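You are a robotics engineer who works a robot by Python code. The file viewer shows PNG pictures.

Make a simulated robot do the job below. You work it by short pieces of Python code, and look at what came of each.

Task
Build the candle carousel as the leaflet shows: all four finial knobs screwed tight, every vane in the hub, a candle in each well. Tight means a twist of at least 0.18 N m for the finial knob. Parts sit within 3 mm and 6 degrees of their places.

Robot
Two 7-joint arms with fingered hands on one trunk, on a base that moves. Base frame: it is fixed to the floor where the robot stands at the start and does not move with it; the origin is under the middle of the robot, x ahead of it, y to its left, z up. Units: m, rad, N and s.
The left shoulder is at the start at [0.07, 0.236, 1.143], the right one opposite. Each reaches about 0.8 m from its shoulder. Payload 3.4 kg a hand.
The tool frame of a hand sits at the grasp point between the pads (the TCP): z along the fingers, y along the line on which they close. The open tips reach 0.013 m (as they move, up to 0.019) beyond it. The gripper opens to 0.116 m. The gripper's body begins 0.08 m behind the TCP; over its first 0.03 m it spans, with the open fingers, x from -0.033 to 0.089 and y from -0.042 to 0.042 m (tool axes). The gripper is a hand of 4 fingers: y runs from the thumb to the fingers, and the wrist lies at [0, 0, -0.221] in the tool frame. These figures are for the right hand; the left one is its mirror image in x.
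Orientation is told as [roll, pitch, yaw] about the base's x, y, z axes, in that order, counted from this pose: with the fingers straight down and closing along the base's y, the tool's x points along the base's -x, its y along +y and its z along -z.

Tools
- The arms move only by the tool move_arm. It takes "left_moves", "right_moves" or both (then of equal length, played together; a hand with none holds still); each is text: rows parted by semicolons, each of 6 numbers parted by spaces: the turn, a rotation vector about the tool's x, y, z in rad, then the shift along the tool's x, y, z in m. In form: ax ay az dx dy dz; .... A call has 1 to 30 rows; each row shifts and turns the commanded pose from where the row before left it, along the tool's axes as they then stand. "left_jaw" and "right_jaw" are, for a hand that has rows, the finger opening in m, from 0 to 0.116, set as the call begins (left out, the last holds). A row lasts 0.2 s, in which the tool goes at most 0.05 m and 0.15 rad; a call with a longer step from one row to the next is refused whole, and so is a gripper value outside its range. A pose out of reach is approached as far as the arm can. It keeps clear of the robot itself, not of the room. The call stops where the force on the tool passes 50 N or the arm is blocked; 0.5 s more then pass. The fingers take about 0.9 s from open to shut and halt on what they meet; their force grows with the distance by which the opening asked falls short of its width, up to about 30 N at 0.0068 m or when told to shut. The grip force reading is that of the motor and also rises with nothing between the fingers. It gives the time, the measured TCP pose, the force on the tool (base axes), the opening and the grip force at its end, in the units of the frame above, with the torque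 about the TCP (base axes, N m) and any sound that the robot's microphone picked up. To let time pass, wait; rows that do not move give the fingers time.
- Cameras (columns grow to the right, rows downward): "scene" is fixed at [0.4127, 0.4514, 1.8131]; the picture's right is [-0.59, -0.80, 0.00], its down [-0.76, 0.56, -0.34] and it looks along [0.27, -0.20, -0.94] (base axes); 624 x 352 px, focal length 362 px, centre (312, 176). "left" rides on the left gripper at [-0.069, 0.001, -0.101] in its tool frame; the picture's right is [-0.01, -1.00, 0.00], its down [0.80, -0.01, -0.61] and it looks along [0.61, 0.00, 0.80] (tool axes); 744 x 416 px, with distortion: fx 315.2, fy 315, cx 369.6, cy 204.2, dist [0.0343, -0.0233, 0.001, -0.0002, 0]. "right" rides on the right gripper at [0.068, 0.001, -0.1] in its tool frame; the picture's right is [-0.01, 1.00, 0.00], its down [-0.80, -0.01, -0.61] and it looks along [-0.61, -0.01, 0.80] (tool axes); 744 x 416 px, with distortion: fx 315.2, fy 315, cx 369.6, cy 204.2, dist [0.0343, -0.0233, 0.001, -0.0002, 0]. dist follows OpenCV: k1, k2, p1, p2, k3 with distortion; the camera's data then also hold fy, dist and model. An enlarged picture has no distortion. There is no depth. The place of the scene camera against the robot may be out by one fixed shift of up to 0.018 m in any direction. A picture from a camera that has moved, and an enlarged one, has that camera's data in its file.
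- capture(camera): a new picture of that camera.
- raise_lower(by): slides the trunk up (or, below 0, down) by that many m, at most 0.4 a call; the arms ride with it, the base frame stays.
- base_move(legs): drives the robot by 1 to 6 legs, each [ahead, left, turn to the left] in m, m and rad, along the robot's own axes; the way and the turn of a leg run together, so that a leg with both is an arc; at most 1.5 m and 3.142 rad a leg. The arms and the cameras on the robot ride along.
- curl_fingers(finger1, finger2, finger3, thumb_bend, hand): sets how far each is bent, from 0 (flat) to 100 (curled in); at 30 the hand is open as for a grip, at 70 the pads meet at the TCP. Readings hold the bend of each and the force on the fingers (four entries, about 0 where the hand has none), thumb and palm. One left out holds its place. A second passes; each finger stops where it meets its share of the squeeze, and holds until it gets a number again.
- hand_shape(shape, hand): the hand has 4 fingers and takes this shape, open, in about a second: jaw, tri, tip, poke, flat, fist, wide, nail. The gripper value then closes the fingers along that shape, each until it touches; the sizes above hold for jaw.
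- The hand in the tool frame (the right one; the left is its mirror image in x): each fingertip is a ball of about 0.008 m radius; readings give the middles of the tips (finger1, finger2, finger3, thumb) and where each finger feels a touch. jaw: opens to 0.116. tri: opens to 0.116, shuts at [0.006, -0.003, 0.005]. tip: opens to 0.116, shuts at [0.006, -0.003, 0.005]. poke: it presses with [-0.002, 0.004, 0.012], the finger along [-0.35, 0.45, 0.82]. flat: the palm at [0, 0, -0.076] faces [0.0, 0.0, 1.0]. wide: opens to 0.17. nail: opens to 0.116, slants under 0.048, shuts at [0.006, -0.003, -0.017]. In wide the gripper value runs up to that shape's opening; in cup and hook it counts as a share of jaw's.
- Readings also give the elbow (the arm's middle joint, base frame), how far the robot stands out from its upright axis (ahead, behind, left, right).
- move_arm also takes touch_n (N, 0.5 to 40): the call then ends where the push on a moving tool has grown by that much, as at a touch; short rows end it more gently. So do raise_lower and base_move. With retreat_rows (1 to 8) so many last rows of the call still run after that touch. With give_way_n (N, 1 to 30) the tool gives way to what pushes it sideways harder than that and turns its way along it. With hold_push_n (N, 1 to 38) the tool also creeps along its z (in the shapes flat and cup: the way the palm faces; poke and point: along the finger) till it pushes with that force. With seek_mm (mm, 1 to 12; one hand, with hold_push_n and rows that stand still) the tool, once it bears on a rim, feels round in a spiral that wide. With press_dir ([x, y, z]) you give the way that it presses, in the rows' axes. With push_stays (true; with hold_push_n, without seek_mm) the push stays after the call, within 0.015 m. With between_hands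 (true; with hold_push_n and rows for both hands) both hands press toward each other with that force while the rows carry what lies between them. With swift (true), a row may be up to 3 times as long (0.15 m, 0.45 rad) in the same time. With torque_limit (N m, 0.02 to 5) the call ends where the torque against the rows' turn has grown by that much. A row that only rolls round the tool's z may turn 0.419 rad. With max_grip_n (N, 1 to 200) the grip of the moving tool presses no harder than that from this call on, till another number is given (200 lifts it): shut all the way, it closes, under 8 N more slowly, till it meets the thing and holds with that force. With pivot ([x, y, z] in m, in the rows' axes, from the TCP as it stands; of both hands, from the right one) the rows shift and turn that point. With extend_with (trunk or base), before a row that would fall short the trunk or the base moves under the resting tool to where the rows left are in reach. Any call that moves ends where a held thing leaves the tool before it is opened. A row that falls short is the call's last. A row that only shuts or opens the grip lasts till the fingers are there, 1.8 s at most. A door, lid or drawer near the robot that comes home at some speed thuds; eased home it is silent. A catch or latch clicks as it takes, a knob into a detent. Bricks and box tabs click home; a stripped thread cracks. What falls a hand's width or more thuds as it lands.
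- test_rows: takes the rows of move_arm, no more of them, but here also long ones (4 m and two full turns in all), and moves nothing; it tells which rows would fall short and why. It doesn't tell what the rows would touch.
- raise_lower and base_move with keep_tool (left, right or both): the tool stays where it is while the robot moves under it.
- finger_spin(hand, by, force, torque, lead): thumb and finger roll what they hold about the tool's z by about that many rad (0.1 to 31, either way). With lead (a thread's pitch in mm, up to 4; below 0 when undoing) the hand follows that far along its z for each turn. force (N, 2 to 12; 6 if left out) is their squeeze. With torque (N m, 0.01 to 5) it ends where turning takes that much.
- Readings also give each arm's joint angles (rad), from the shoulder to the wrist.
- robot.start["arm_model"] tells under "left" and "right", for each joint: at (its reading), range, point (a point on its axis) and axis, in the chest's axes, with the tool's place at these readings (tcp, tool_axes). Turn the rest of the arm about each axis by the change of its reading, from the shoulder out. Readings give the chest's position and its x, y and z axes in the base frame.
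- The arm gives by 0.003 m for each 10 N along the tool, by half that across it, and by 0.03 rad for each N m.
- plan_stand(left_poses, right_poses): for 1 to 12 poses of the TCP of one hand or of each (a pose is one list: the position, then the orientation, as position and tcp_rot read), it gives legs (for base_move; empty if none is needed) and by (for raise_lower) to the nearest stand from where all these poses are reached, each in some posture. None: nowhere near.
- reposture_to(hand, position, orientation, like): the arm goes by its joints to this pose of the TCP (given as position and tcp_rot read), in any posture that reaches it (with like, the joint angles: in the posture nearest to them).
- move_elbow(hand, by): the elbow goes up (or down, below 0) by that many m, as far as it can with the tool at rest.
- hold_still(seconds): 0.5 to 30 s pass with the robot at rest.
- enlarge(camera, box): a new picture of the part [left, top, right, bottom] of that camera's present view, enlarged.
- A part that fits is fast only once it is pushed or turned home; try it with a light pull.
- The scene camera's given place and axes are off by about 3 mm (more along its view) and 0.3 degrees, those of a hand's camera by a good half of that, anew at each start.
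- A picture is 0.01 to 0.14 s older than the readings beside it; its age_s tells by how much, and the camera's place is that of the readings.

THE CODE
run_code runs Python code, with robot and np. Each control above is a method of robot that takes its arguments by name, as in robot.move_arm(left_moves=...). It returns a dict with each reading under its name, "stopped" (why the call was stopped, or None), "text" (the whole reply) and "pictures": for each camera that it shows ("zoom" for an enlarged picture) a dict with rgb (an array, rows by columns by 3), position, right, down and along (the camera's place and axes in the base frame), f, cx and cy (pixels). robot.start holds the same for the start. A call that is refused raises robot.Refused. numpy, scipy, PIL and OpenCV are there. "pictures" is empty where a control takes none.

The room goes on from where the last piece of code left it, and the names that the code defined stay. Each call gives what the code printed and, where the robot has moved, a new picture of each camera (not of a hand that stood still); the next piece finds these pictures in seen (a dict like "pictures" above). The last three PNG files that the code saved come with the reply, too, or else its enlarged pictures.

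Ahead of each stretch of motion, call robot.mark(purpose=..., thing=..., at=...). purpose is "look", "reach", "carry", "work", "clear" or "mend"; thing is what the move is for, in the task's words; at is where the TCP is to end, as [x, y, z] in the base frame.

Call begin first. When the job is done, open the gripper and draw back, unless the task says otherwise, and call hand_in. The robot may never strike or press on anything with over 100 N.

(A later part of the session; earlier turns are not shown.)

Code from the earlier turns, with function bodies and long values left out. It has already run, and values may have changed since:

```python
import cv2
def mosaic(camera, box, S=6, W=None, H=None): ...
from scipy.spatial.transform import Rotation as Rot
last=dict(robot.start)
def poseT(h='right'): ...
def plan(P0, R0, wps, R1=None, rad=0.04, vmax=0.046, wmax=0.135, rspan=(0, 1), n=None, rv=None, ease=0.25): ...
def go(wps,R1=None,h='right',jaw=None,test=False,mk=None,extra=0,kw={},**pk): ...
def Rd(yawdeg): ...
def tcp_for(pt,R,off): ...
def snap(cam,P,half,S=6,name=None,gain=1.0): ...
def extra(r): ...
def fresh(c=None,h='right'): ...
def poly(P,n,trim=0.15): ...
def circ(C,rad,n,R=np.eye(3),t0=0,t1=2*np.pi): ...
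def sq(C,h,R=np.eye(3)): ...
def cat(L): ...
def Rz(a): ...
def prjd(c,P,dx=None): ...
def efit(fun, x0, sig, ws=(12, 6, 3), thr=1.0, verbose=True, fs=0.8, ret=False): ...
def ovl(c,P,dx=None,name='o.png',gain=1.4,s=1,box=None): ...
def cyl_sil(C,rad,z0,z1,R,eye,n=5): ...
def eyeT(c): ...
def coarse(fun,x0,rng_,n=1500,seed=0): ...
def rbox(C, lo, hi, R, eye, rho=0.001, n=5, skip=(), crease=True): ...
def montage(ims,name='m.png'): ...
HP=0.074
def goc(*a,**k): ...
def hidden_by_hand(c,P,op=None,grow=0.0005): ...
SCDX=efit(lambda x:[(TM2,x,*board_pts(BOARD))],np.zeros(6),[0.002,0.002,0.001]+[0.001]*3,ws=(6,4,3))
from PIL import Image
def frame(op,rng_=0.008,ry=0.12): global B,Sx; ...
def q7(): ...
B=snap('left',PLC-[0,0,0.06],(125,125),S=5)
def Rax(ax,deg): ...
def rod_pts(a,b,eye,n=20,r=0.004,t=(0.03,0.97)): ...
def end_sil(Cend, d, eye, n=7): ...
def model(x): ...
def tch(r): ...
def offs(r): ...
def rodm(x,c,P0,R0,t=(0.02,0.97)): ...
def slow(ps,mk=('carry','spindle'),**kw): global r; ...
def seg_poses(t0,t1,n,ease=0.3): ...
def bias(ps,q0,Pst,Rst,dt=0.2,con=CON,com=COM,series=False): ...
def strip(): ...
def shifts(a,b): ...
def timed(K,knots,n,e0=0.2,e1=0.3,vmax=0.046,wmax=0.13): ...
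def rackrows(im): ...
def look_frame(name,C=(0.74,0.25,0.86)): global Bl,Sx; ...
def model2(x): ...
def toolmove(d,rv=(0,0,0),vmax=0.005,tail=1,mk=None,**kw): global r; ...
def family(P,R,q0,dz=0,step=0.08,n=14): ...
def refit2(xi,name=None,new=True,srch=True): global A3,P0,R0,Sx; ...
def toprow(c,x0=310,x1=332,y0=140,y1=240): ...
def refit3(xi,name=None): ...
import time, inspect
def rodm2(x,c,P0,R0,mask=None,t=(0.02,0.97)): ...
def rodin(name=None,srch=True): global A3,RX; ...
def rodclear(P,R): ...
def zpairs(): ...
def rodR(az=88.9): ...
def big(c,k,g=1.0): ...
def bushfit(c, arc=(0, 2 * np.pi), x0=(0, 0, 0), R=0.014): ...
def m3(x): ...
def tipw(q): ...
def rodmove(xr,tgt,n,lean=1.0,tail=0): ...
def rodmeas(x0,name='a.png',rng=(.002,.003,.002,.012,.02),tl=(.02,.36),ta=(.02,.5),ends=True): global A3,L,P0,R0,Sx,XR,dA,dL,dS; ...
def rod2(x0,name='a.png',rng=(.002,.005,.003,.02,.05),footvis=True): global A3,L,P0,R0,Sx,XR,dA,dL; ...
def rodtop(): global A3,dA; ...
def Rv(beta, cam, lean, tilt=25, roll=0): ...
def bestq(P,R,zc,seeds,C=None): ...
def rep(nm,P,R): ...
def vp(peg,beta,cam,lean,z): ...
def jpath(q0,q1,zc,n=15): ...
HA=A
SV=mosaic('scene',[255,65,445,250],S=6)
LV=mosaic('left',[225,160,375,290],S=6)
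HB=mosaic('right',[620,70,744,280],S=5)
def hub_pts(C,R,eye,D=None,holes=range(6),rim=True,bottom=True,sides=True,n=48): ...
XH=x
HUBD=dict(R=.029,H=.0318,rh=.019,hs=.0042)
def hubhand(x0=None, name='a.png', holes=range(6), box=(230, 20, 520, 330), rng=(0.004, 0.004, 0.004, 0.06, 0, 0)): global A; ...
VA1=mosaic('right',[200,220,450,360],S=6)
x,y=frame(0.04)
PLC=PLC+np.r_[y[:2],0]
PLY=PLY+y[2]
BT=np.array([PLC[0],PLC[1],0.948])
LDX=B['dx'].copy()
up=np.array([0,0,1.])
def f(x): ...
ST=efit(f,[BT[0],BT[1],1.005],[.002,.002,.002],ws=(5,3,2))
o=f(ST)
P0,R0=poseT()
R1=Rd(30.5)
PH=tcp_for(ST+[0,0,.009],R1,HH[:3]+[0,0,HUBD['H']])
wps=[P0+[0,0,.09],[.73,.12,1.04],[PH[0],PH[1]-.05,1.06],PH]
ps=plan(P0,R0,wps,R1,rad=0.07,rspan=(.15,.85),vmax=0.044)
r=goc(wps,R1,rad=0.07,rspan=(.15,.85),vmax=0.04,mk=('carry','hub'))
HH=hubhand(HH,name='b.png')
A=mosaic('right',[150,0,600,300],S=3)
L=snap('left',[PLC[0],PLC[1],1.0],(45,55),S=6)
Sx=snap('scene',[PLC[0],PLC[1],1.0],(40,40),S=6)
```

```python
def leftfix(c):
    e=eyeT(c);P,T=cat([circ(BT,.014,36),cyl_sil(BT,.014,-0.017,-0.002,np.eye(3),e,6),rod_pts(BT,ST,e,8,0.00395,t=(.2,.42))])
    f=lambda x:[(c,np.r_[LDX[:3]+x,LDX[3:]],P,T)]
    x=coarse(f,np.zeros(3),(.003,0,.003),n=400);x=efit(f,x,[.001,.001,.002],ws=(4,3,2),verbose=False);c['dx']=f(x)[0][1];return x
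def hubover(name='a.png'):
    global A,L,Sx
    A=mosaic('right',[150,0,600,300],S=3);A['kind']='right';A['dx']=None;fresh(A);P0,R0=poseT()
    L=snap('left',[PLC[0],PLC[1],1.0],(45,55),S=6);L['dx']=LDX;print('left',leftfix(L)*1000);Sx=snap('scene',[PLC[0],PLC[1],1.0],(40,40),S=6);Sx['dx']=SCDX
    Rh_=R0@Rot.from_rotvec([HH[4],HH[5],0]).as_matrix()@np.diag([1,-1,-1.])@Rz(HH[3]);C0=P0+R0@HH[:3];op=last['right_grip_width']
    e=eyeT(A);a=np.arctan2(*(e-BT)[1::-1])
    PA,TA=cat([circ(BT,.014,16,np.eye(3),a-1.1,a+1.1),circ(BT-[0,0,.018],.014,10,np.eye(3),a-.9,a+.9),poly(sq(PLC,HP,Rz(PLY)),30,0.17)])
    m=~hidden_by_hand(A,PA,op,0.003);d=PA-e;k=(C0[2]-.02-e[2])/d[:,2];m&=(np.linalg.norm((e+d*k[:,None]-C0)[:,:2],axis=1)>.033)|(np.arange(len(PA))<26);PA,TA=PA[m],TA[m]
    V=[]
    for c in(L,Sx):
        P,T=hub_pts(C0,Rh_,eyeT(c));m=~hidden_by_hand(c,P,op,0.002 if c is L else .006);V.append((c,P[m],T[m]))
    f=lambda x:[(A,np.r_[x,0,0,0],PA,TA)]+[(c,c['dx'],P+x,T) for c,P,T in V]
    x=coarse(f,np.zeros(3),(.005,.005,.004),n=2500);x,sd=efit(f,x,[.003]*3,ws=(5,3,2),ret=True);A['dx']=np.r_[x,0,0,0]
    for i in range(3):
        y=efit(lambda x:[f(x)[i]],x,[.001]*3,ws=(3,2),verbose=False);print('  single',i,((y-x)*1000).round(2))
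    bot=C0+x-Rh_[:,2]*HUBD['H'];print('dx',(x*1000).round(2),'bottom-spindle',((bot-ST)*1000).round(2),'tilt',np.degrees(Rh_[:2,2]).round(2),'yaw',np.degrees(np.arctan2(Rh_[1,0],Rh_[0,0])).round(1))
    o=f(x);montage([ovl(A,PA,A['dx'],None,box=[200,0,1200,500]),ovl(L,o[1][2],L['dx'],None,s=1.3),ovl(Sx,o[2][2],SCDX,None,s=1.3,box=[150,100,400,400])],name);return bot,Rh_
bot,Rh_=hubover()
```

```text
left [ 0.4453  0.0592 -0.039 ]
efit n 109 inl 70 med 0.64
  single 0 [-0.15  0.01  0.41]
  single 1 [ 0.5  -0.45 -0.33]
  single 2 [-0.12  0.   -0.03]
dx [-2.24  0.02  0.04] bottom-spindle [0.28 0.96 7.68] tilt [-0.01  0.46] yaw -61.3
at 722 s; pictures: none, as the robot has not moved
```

View /workdir/runs/start0/a.png

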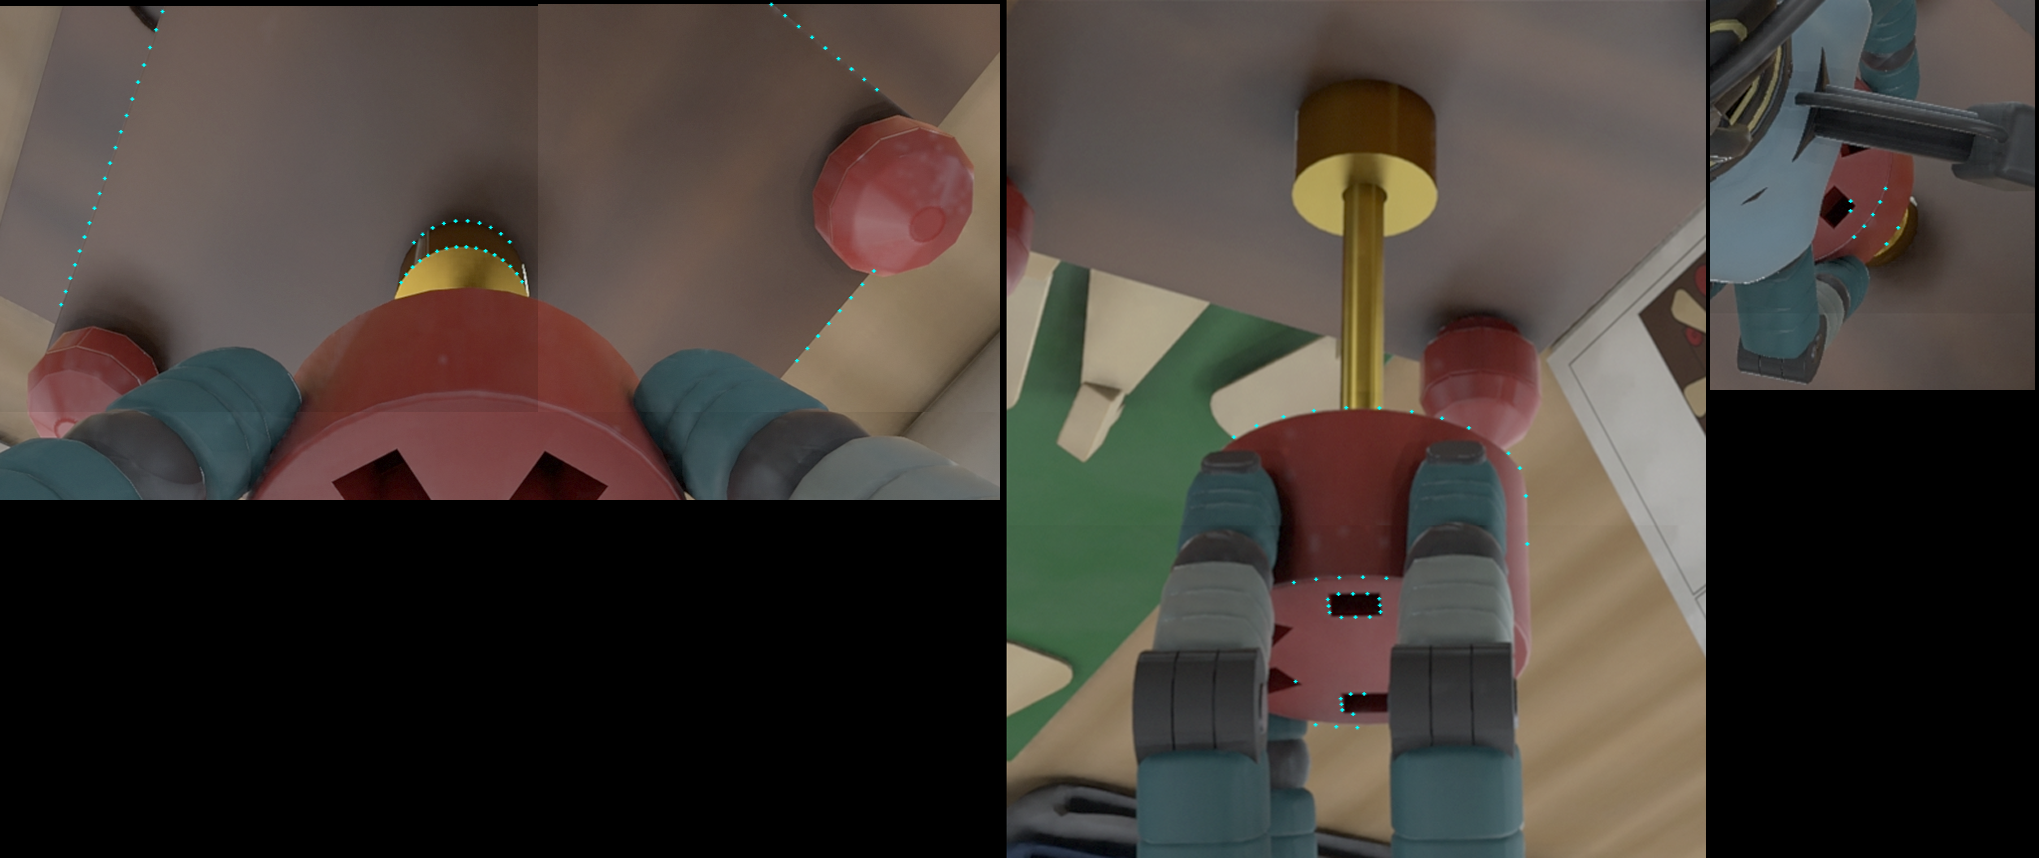

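```python
P0,R0=poseT();lat=np.array([-.0004,-.0009,0])
ps=[(P0+lat*k+[0,0,-z],R0) for k,z in [(.7,.002),(1,.005),(1,.0075),(1,.0095),(1,.012)]+[(1,z) for z in np.arange(.015,.034,.003)]]
slow(ps,mk=('carry','hub'),touch_n=4);print('sunk',P0[2]-poseT()[0][2]-.0077)
HH=hubhand(HH,name='b.png');bot,Rh_=hubover()
```

```text
right uvz [0.738  0.3586 1.0028] rpy [-0.1 -0.1 30.1] w 0.041 gf 10.5 F [ 0.2 -0.3 -0.6] M [0.02, 0.0, 0.02] ff [9.4, 11.2, 11.0, 0.0, 11.1, 0.0] q [ 1.55  0.11 -1.47  1.6  -1.6   1.67  2.52] zc 1.2012 t 724.7 stop None
  >> right_touch: [[0.0151, 0.0239, 0.0038], [-0.0158, 0.0249, 0.0043], [-0.0153, -0.0252, 0.0038], [0.0172, -0.0235, 0.003]]
sunk 0.025709922716504782
efit n 98 inl 86 med 0.17
hub in hand mm [-0.18  1.06 -9.2 ] deg [88.52 -0.06  0.27] sd [0.09 0.02 0.13 1.74 3.19 3.02]
left [ 0.5352  0.0408 -0.0302]
efit n 93 inl 46 med 1.01
  single 0 [-0.03  0.02  0.17]
  single 1 [ 0.55 -0.49 -0.37]
  single 2 [-0.12 -0.22 -0.04]
dx [-1.38 -1.43 -0.29] bottom-spindle [ -0.26  -0.19 -23.79] tilt [0.07 0.34] yaw -61.3
at 725 s; pictures: scene, right, b.png
```

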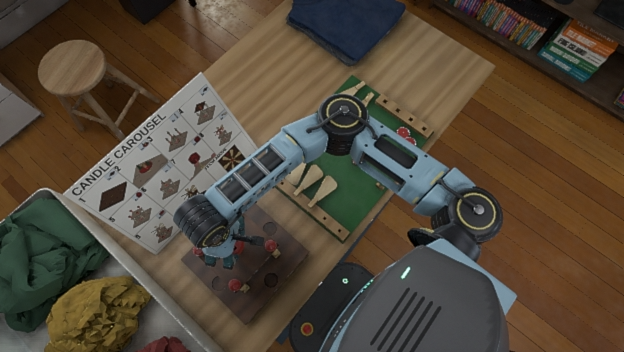

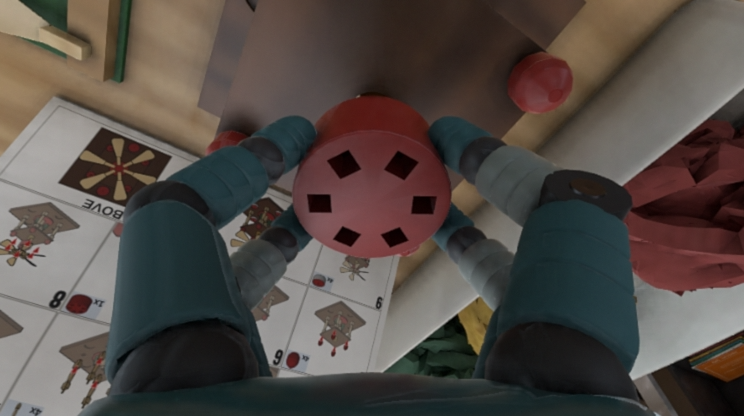

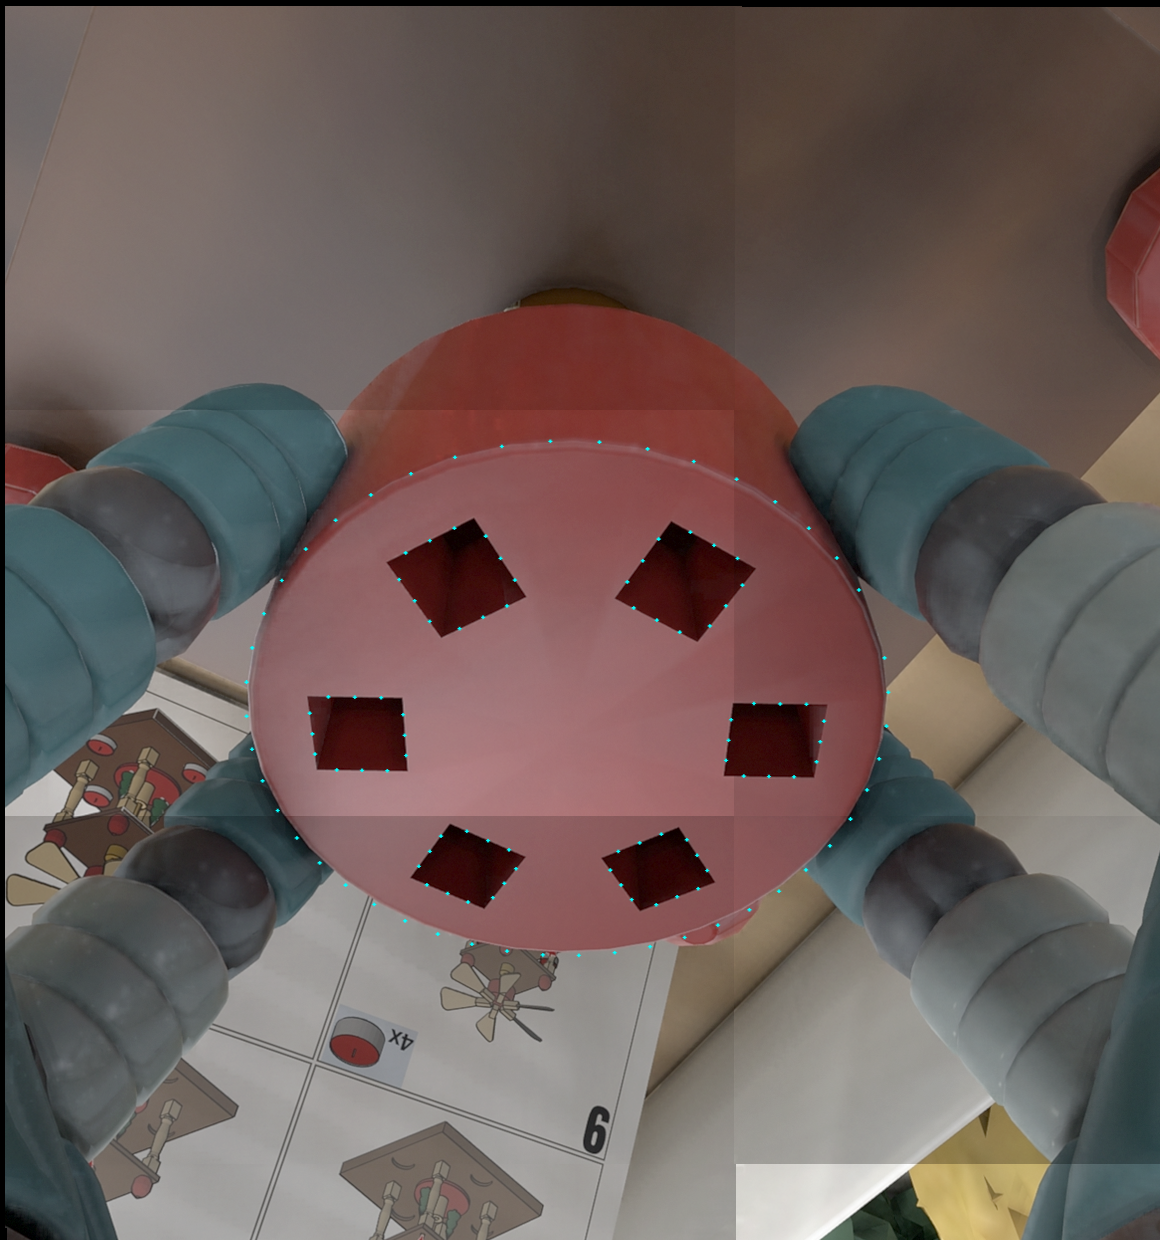

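```python
P0,R0=poseT()
ps=[(P0+[0,0,-z],R0) for z in np.arange(.0015,.0106,.0015)]
slow(ps,mk=('work','hub'),touch_n=7)
HH=hubhand(HH,name='b.png');bot,Rh_=hubover('c.png')
```

```text
right uvz [0.7392 0.359  1.0024] rpy [-0.1 -0.1 30.1] w 0.0407 gf 10.3 F [0.4 0.1 1. ] M [0.06, 0.0, 0.02] ff [9.5, 11.0, 11.5, 0.1, 10.6, 0.0] q [ 1.55  0.11 -1.47  1.59 -1.6   1.67  2.52] zc 1.2011 t 726.2 stop stopped in row 5 (right hand): the force on the tool changed by as much as was asked; the commanded pose now lies on the row's line, as far along as the tool got
  >> right_touch: [[0.0152, 0.0242, 0.0043], [-0.0165, 0.0244, 0.0036], [-0.0159, -0.0253, 0.0031], [0.016, -0.0231, 0.0042]]
  >> stopped in row 5 (right hand): the force on the tool changed by as much as was asked; the commanded pose now lies on the row's line, as far along as the tool got
efit n 104 inl 85 med 0.2
hub in hand mm [-0.17  0.92 -9.12] deg [88.61 -0.28 -0.03] sd [0.09 0.02 0.13 1.77 3.29 3.06]
left [ 0.7184  0.0673 -0.1282]
efit n 93 inl 58 med 0.83
  single 0 [-0.02  0.03  0.21]
  single 1 [ 0.23 -0.35 -0.37]
  single 2 [-0.26 -0.23 -0.07]
dx [-0.49  0.31  0.46] bottom-spindle [  0.31   0.21 -25.36] tilt [0.04 0.02] yaw -61.2
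at 726 s; pictures: scene, b.png
```

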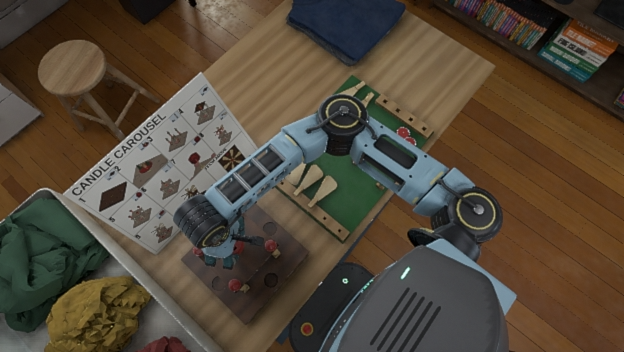

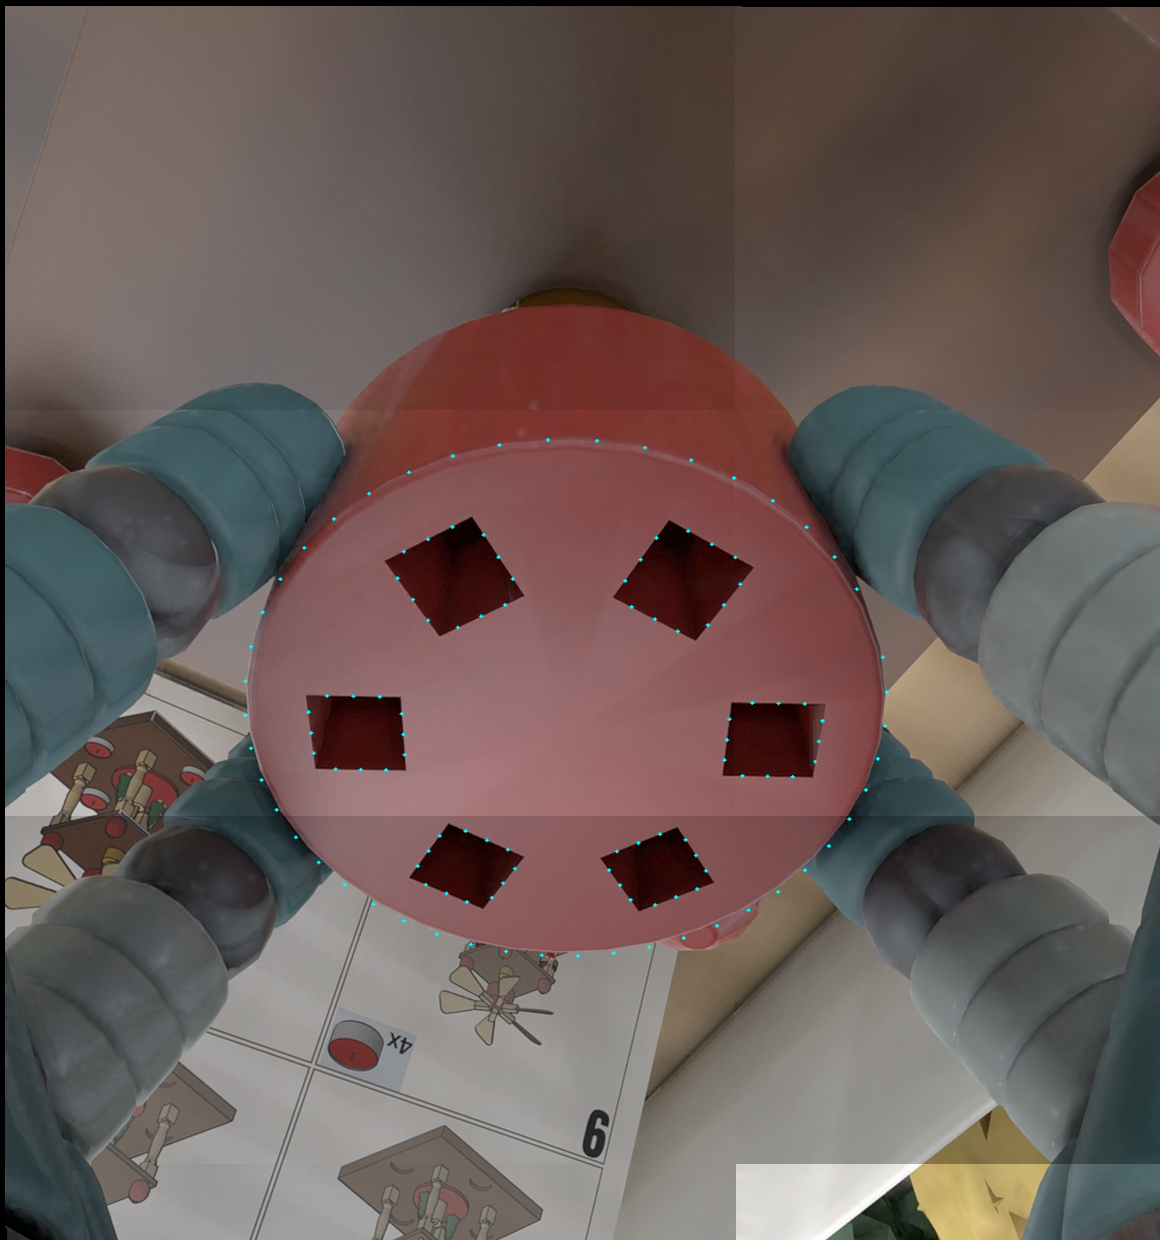

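```python
HUBC=bot+Rh_[:,2]*HUBD['H'];HUBY=np.radians(-1.2);print(HUBC)
Image.fromarray(big(VA1,1,1.3)).save('a.png')
def cropP(c,P,h,s,gain=1.5):
    uv=prjd(c,np.array(P),c.get('dx'))[0].astype(int);b=[max(0,uv[0]-h),max(0,uv[1]-h),uv[0]+h,uv[1]+h];return ovl(c,np.array([[9,9,9.]]),None,None,gain=gain,s=s,box=b),b
LV['dx']=LDX
a1,b1=cropP(SV,[.692,.125,.81],50,6);a2,b2=cropP(LV,[.692,.125,.81],50,6);a3,b3=cropP(SV,[.80,.025,.806],50,6)
montage([a1,a2,a3],'b.png');print(b1,b2,b3)
Image.fromarray(big(HB,1.3,1.4)).save('c.png')
```

```text
[0.7391 0.3598 1.0122]
[np.int64(299), np.int64(770), np.int64(399), np.int64(870)] [np.int64(394), np.int64(207), np.int64(494), np.int64(307)] [np.int64(263), np.int64(491), np.int64(363), np.int64(591)]
at 726 s; pictures: a.png, b.png, c.png
```

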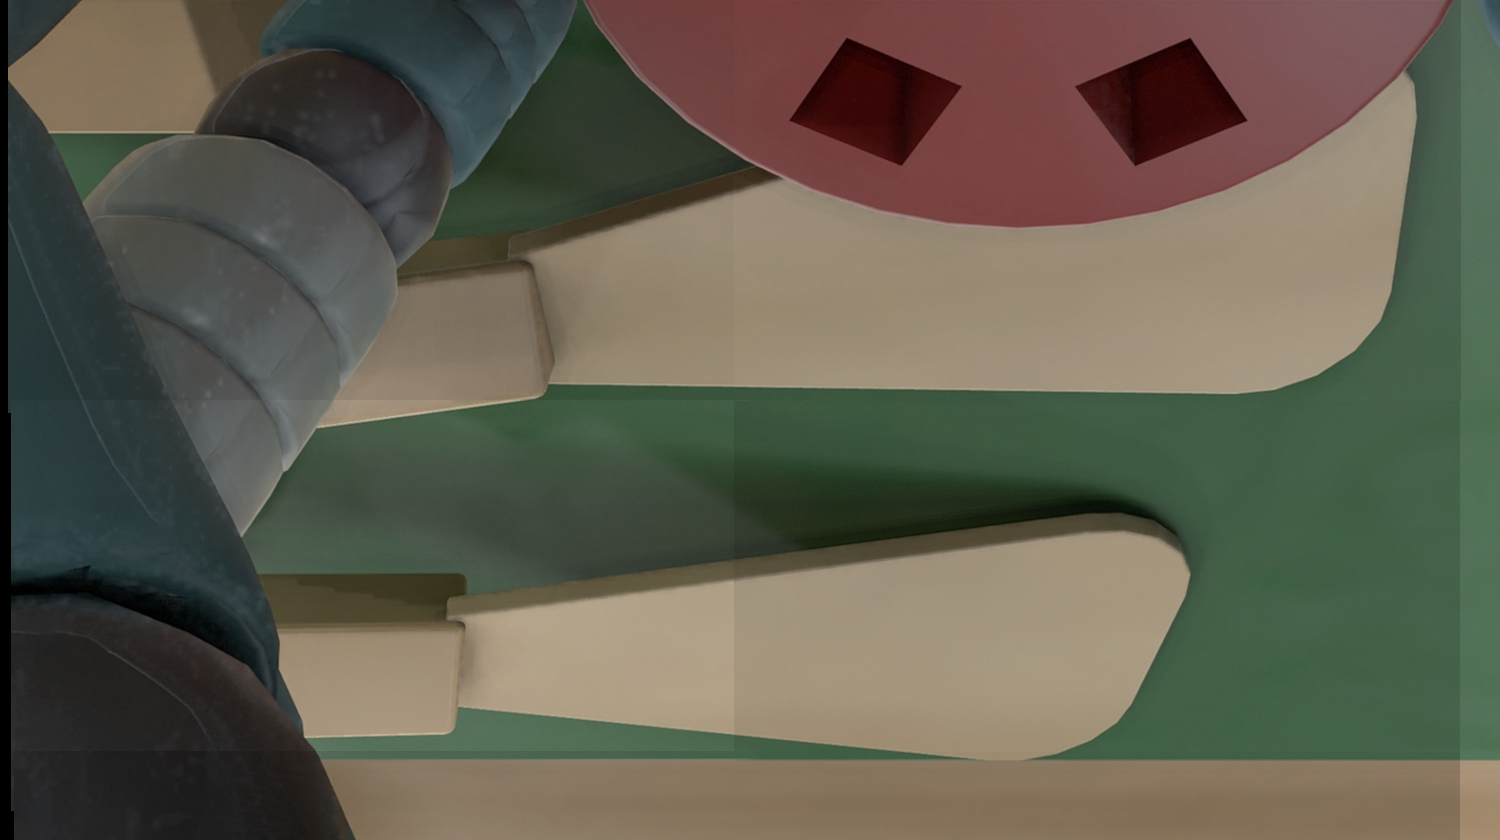

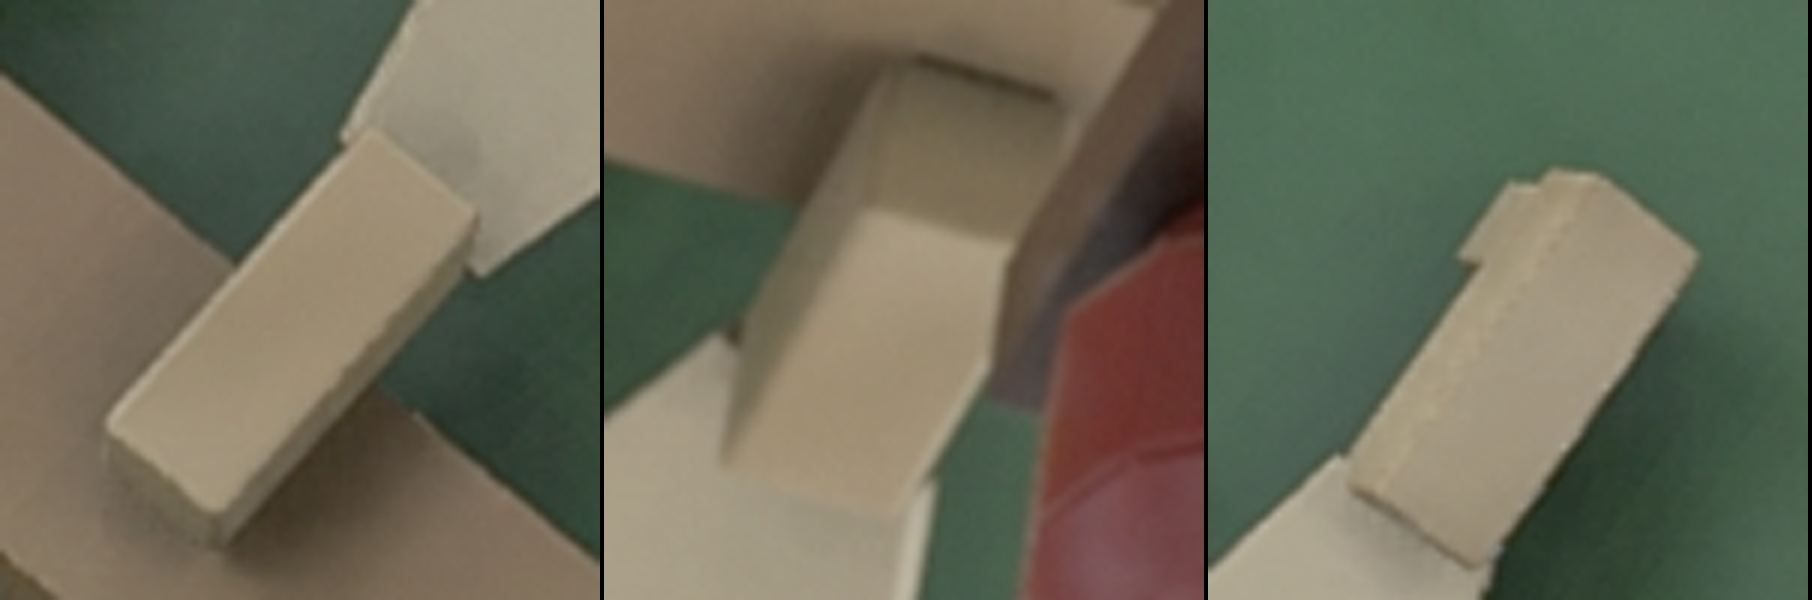

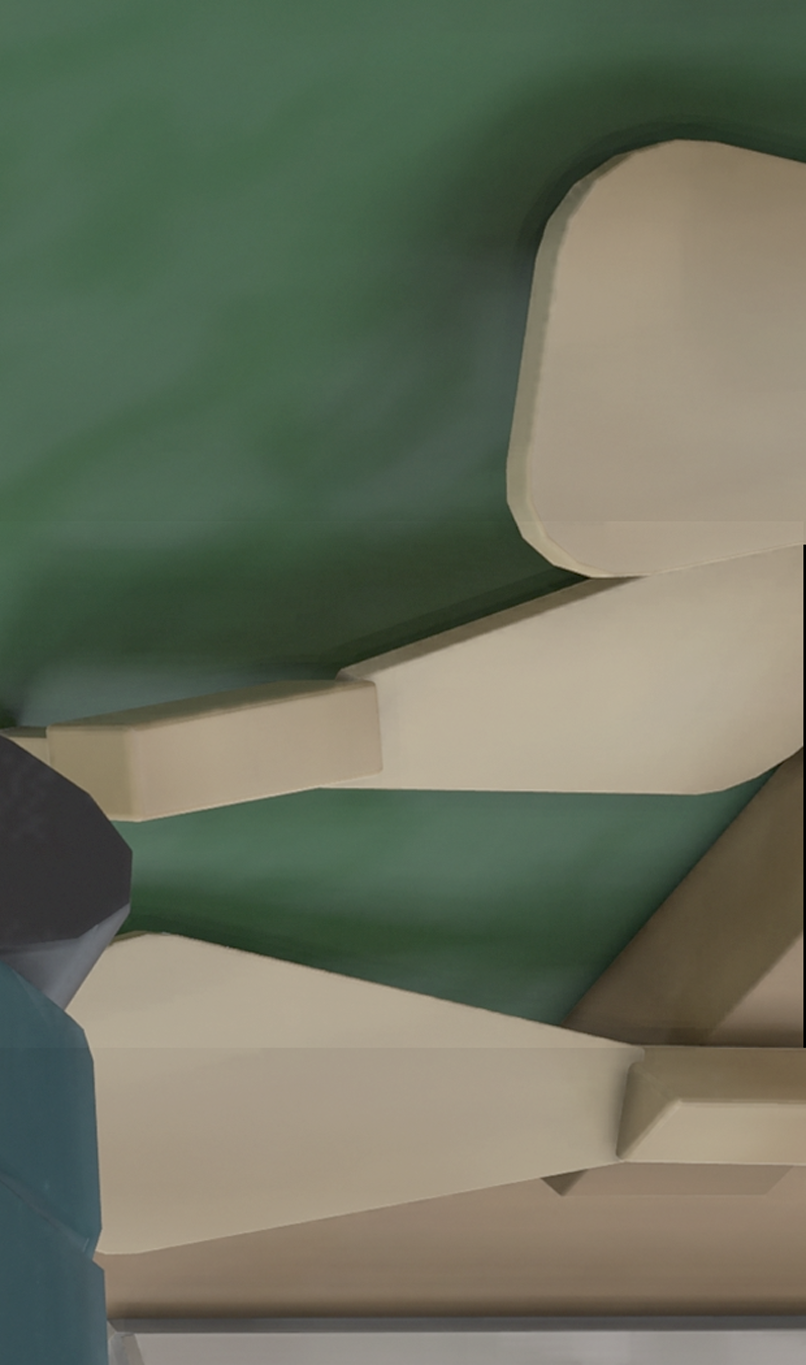

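```python
VK=['xi','xo','wr','h','ph','pl','x0','x1','w0','w1','cr','th','pit','zc']
VD=dict(xi=-.0045,xo=.029,wr=.006,h=.012,ph=.004,pl=.013,x0=.028,x1=.107,w0=.008,w1=.024,cr=.011,th=.003,pit=.55,zc=.006)
def blade_outline(D,n=8):
    a=np.array([D['x0'],D['w0']]);b=np.array([D['x1'],D['w1']]);d=(b-a)/np.linalg.norm(b-a);nn=np.array([-d[1],d[0]]);r_=D['cr']
    c=np.array([D['x1']-r_,0]);c[1]=((a@nn)-r_-c[0]*nn[0])/nn[1];t0=np.arctan2(nn[1],nn[0]);e=c+r_*nn
    P=[a+(e-a)*t for t in np.linspace(.06,.95,n)];T=[d]*n
    for t in np.linspace(t0*.85,t0*.15,3): P.append(c+r_*.99*np.array([np.cos(t),np.sin(t)]));T.append(np.array([np.sin(t),-np.cos(t)]))
    for t in(.8,.3): P.append(np.array([D['x1'],c[1]*t]));T.append(np.array([0,-1.]))
    P=np.array(P);T=np.array(T);N=T[:,::-1]*[-1,1]
    return np.vstack([P,P*[1,-1]]),np.vstack([T,T*[1,-1]]),np.vstack([N,N*[1,-1]])
def vpose(p): return np.array(p[:3]),Rot.from_euler('xyz',[p[5],p[4],p[3]]).as_matrix()   # x,y,z,yaw,pitch,roll
def vane_pts(C,R,eye,D=None,peg=True,blade=True,ref=None,n=4):
    D=D or VD;C0,R0=ref or (C,R);el=R0.T@(eye-C0);I=np.eye(3);Z=np.zeros(3)
    P,T=rbox(Z,[D['xi'],-D['wr'],0],[D['xo'],D['wr'],D['h']],I,el,rho=.0008,n=n);L=[(P,T)]
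    if peg: L.append(rbox(Z,[-D['ph'],-D['ph'],-D['pl']],[D['ph'],D['ph'],0],I,el,rho=.0003,n=3,skip=[(0,1,1),(0,-1,1),(1,1,1),(1,-1,1)]))
    if blade:
        Q,U,N=blade_outline(D);Rb=Rax([1,0,0],np.degrees(D['pit']));Q0,_,N0=blade_outline(VD0);eb=Rax([1,0,0],np.degrees(VD0['pit'])).T@(el-[0,0,VD0['zc']]);face=((eb[:2]-Q0)*N0).sum(1)/np.linalg.norm(eb)>0.25
        z=np.ones((len(Q),1))*D['th']/2;U3=np.c_[U,0*z]@Rb.T
        L.append((np.c_[Q,z]@Rb.T+[0,0,D['zc']],U3));L.append(((np.c_[Q,-z]@Rb.T+[0,0,D['zc']])[face],U3[face]))
    P,T=cat(L);return C+P@R.T,T@R.T
VD0=dict(VD)
def sd_vane(X,C,R,D=None):
    D=D or VD;Y=(X-C)@R
    def bx(Y,lo,hi):
        q=np.maximum(np.array(lo)-Y,Y-np.array(hi));return np.linalg.norm(np.maximum(q,0),axis=1)+np.minimum(q.max(1),0)
    d=np.minimum(bx(Y,[D['xi'],-D['wr'],0],[D['xo'],D['wr'],D['h']]),bx(Y,[-D['ph'],-D['ph'],-D['pl']],[D['ph'],D['ph'],0]))
    Bq=(Y-[0,0,D['zc']])@Rax([1,0,0],np.degrees(D['pit']));w=np.interp(Bq[:,0],[D['x0'],D['x1']-.01,D['x1']],[D['w0'],D['w0']+(D['w1']-D['w0'])*(1-.01/(D['x1']-D['x0']))]+[D['w1']-.008])
    q=np.c_[np.maximum(D['x0']-Bq[:,0],Bq[:,0]-D['x1']),abs(Bq[:,1])-w,abs(Bq[:,2])-D['th']/2]
    return np.minimum(d,np.linalg.norm(np.maximum(q,0),axis=1)+np.minimum(q.max(1),0))
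def occl(P,eye,sdf,t0=.0015,t1=.06,n=60,eps=-.0002):
    d=eye-P;d/=np.linalg.norm(d,axis=1)[:,None];ts=np.linspace(t0,t1,n);X=(P[:,None,:]+d[:,None,:]*ts[None,:,None]).reshape(-1,3)
    return (sdf(X).reshape(len(P),n)<eps).any(1)
rd=np.radians
VP={'r1':[.692,.14,.804,rd(-90),0,0],'r2':[.747,.14,.804,rd(-90),0,0],'r3':[.857,.14,.804,rd(-90),0,0],
 'l4':[.803,.012,.803,rd(90),rd(9),rd(-30)],'l5':[.782,-.266,.803,rd(88),rd(9),rd(-30)],'l6':[.828,-.281,.803,rd(76),rd(9),rd(-30)]}
def vfit1(p,cams,rng,sig,peg=True,D=None,ws=(6,4,3),obs=None,n=3000):
    C0,R0=vpose(p);M=[]
    for c in cams:
        e=eyeT(c);P,T=vane_pts(C0,R0,e,D,peg);M.append(~occl(P,e,(lambda X:sd_vane(X,C0,R0,D)) if obs is None else (lambda X:np.minimum(obs(X),sd_vane(X,C0,R0,D)))))
    def f(x):
        C,R=vpose(x);o=[]
        for c,m in zip(cams,M):
            P,T=vane_pts(C,R,eyeT(c),D,peg,ref=(C0,R0));o.append((c,c.get('dx'),P[m],T[m]))
        return o
    x=coarse(f,p,rng,n=n) if rng is not None else p
    return efit(f,x,sig,ws=ws),f
for k in VP:
    lying=k[0]=='l'
    x,f=vfit1(VP[k],[SV] if k!='l5' else [LV],(.006,.006,0,.12,0,0),[.003,.003,.0003,.05,.02,.03],peg=lying,n=1200);VP[k]=x;print(k,x[:3].round(4),np.degrees(x[3:]).round(1))
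allp=lambda c:np.vstack([vane_pts(*vpose(p),eyeT(c),peg=k[0]=='l')[0] for k,p in VP.items()])
montage([ovl(SV,allp(SV),SV['dx'],None,s=1.3,box=[0,60,760,900])],'a.png');montage([ovl(LV,allp(LV),LV['dx'],None,s=1.7)[::-1,::-1]],'b.png')
```

```text
efit n 62 inl 31 med 0.97
r1 [0.6906 0.14   0.804 ] [-88.9   1.   -0.6]
efit n 65 inl 37 med 0.76
r2 [0.7448 0.14   0.804 ] [-89.    1.2  -0.5]
efit n 50 inl 35 med 0.66
r3 [0.8535 0.1398 0.804 ] [-91.5   1.   -0. ]
efit n 55 inl 37 med 0.69
l4 [0.8005 0.0167 0.803 ] [ 96.7   8.4 -30.7]
efit n 52 inl 36 med 0.46
l5 [ 0.7829 -0.2704  0.803 ] [ 91.7   7.9 -31. ]
efit n 55 inl 33 med 0.63
l6 [ 0.8287 -0.2844  0.803 ] [ 77.2   7.9 -31. ]
at 726 s; pictures: a.png, b.png
```

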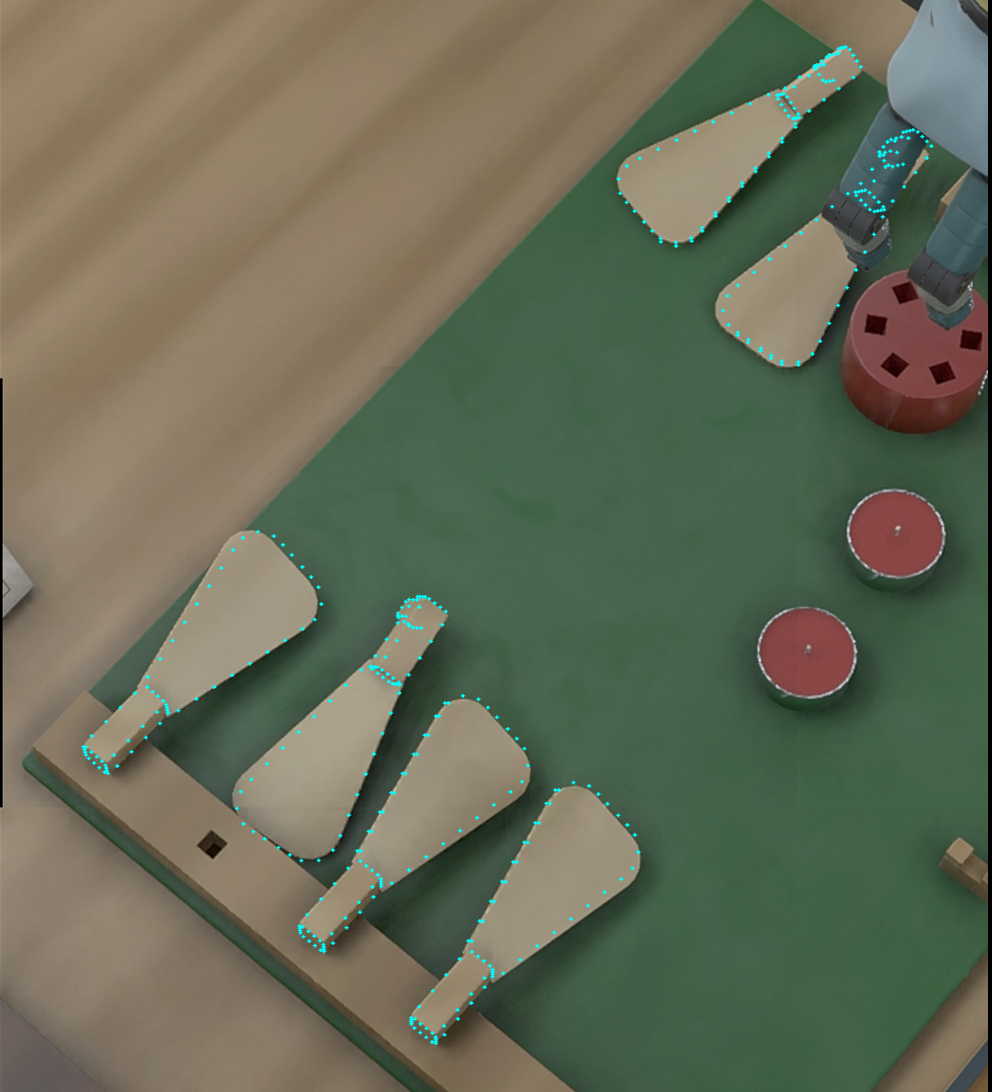

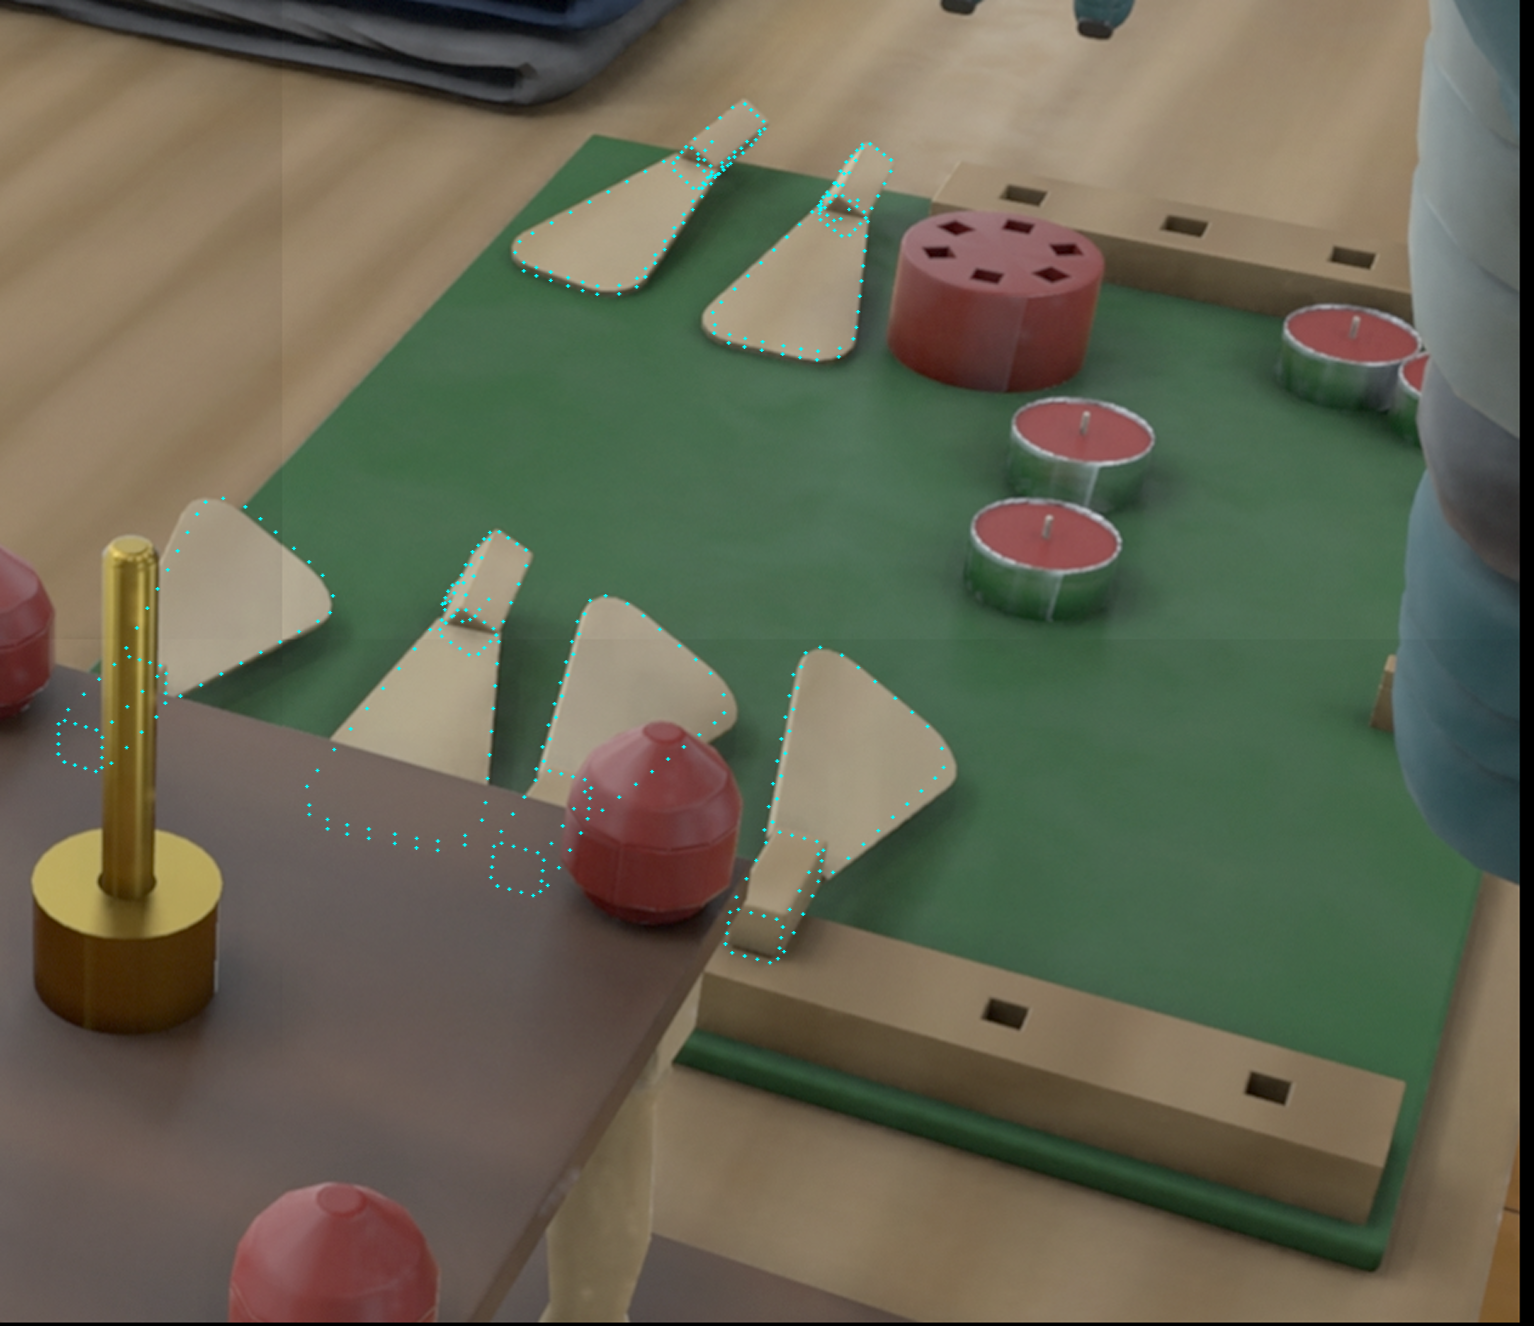

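```python
names=list(VP);cams=[SV,LV,HA,HB,VA1]
DX0=np.r_[LDX[:3],XH[8:11],[-.002,0.0,.002]]
def unpack(x):
    D=dict(zip(VK,x[:14]));ps={k:x[14+6*i:20+6*i] for i,k in enumerate(names)};d=x[50:]
    return D,ps,[SCDX,np.r_[d[:3],LDX[3:]],np.r_[d[3:6],0,0,0],np.r_[d[3:6],0,0,0],np.r_[d[6:9],0,0,0]]
def teal(c,P,dx):
    uv=np.round(prjd(c,P,dx)).astype(int);H_,W_=c['rgb'].shape[:2];ok=(uv[:,0]>10)&(uv[:,1]>10)&(uv[:,0]<W_-5)&(uv[:,1]<H_-5)
    if '_w' not in c:
        im=c['rgb'].astype(float)+1;w=(im[...,0]>im[...,2]*1.12)&(im[...,1]>im[...,0]*0.76)&(im[...,1]<im[...,0]*1.05);c['_w']=cv2.dilate(cv2.erode(w.astype(np.uint8),np.ones((3,3),np.uint8)),np.ones((15,15),np.uint8))>0
    ok[ok]=c['_w'][uv[ok,1],uv[ok,0]];return ok
x=np.r_[[VD[k] for k in VK],np.concatenate([VP[k] for k in names]),DX0]
use={0:['r1','r2','r3','l4','l6'],1:['r1','l4','l5','l6'],2:['l5','l6'],3:['r2','r3','l4'],4:['l5','l6']}
def build(x):
    D,ps,dxs=unpack(x);M={}
    for j,c in enumerate(cams):
        e=eyeT(c)
        for k in use[j]:
            C,R=vpose(ps[k]);P,T=vane_pts(C,R,e,D,peg=k[0]=='l');m=~occl(P,e,lambda X:sd_vane(X,C,R,D))&teal(c,P,dxs[j])&(sd_vane(P,C,R,D)>-.0005)
            if j==1: kk=(PLC[2]-P[:,2])/(e[2]-P[:,2]);X=P+(e-P)*kk[:,None];m&=(abs(X[:,:2]-PLC[:2])>HP+0.002).any(1)
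            M[j,k]=(m,(C,R),D)
    def f(x):
        D,ps,dxs=unpack(x);o=[]
        for j,c in enumerate(cams):
            Lq=[]
            for k in use[j]:
                m,ref,D0=M[j,k];P,T=vane_pts(*vpose(ps[k]),eyeT(c),D,peg=k[0]=='l',ref=ref)
                if len(P)!=len(m): P,T=vane_pts(*vpose(ps[k]),eyeT(c),D0,peg=k[0]=='l',ref=ref)
                Lq.append((P[m],T[m]))
            o.append((c,dxs[j],*cat(Lq)))
        return o
    return f
sig=np.r_[[1e-5,.002,.001,.002,.0005,.002,.002,.002,.002,.003,.003,.001,.08,.002],np.concatenate([[.002,.002,.0005 if k[0]=='r' else .002,.03,.02,.02 if k[0]=='r' else .05] for k in names]),[.001]*3,[.001]*3,[.002]*3]
t0=time.time();f=build(x);x=efit(f,x,sig,ws=(12,8));f=build(x);x,sd=efit(f,x,sig,ws=(5,3),ret=True);print(time.time()-t0)
D,ps_,dxs=unpack(x);print({k:round(v*1000,2) for k,v in D.items()},(sd[:14]*1000).round(2));print(x[50:]*1000)
for k in names: print(k,ps_[k][:3].round(4),np.degrees(ps_[k][3:]).round(1))
o=f(x);XV=x
montage([ovl(HA,o[2][2],o[2][1],None,box=[0,580,1000,1320]),ovl(HB,o[3][2],o[3][1],None)],'a.png');ovl(VA1,o[4][2],o[4][1],'b.png');ovl(SV,o[0][2],SCDX,'c.png',s=2.5,box=[40,440,520,880])
```

```text
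efit n 812 inl 590 med 0.47
efit n 836 inl 682 med 0.32
118.24468326568604
{'xi': np.float64(-4.5), 'xo': np.float64(28.61), 'wr': np.float64(5.97), 'h': np.float64(11.89), 'ph': np.float64(4.14), 'pl': np.float64(11.84), 'x0': np.float64(27.78), 'x1': np.float64(105.39), 'w0': np.float64(8.28), 'w1': np.float64(26.07), 'cr': np.float64(12.09), 'th': np.float64(2.25), 'pit': np.float64(528.7), 'zc': np.float64(5.93)} [0.01 0.11 0.04 0.18 0.14 0.74 1.95 0.15 0.45 0.09 0.15 0.06 5.8  0.19]
[ 0.0733 -0.3154 -0.8483 -1.4976 -0.4367  0.6004 -2.0871  0.6024  0.4797]
r1 [0.6911 0.1399 0.804 ] [-90.2   1.4  -0.7]
r2 [0.7451 0.1399 0.8042] [-90.3   1.2  -0.8]
r3 [0.8533 0.1398 0.8046] [-90.5   1.4  -0.6]
l4 [0.8007 0.0169 0.8023] [ 95.4   9.  -31.5]
l5 [ 0.7828 -0.2678  0.803 ] [ 90.4   9.3 -31.3]
l6 [ 0.8287 -0.2846  0.8028] [ 75.8   9.4 -31.5]
at 726 s; pictures: a.png, b.png, c.png
```

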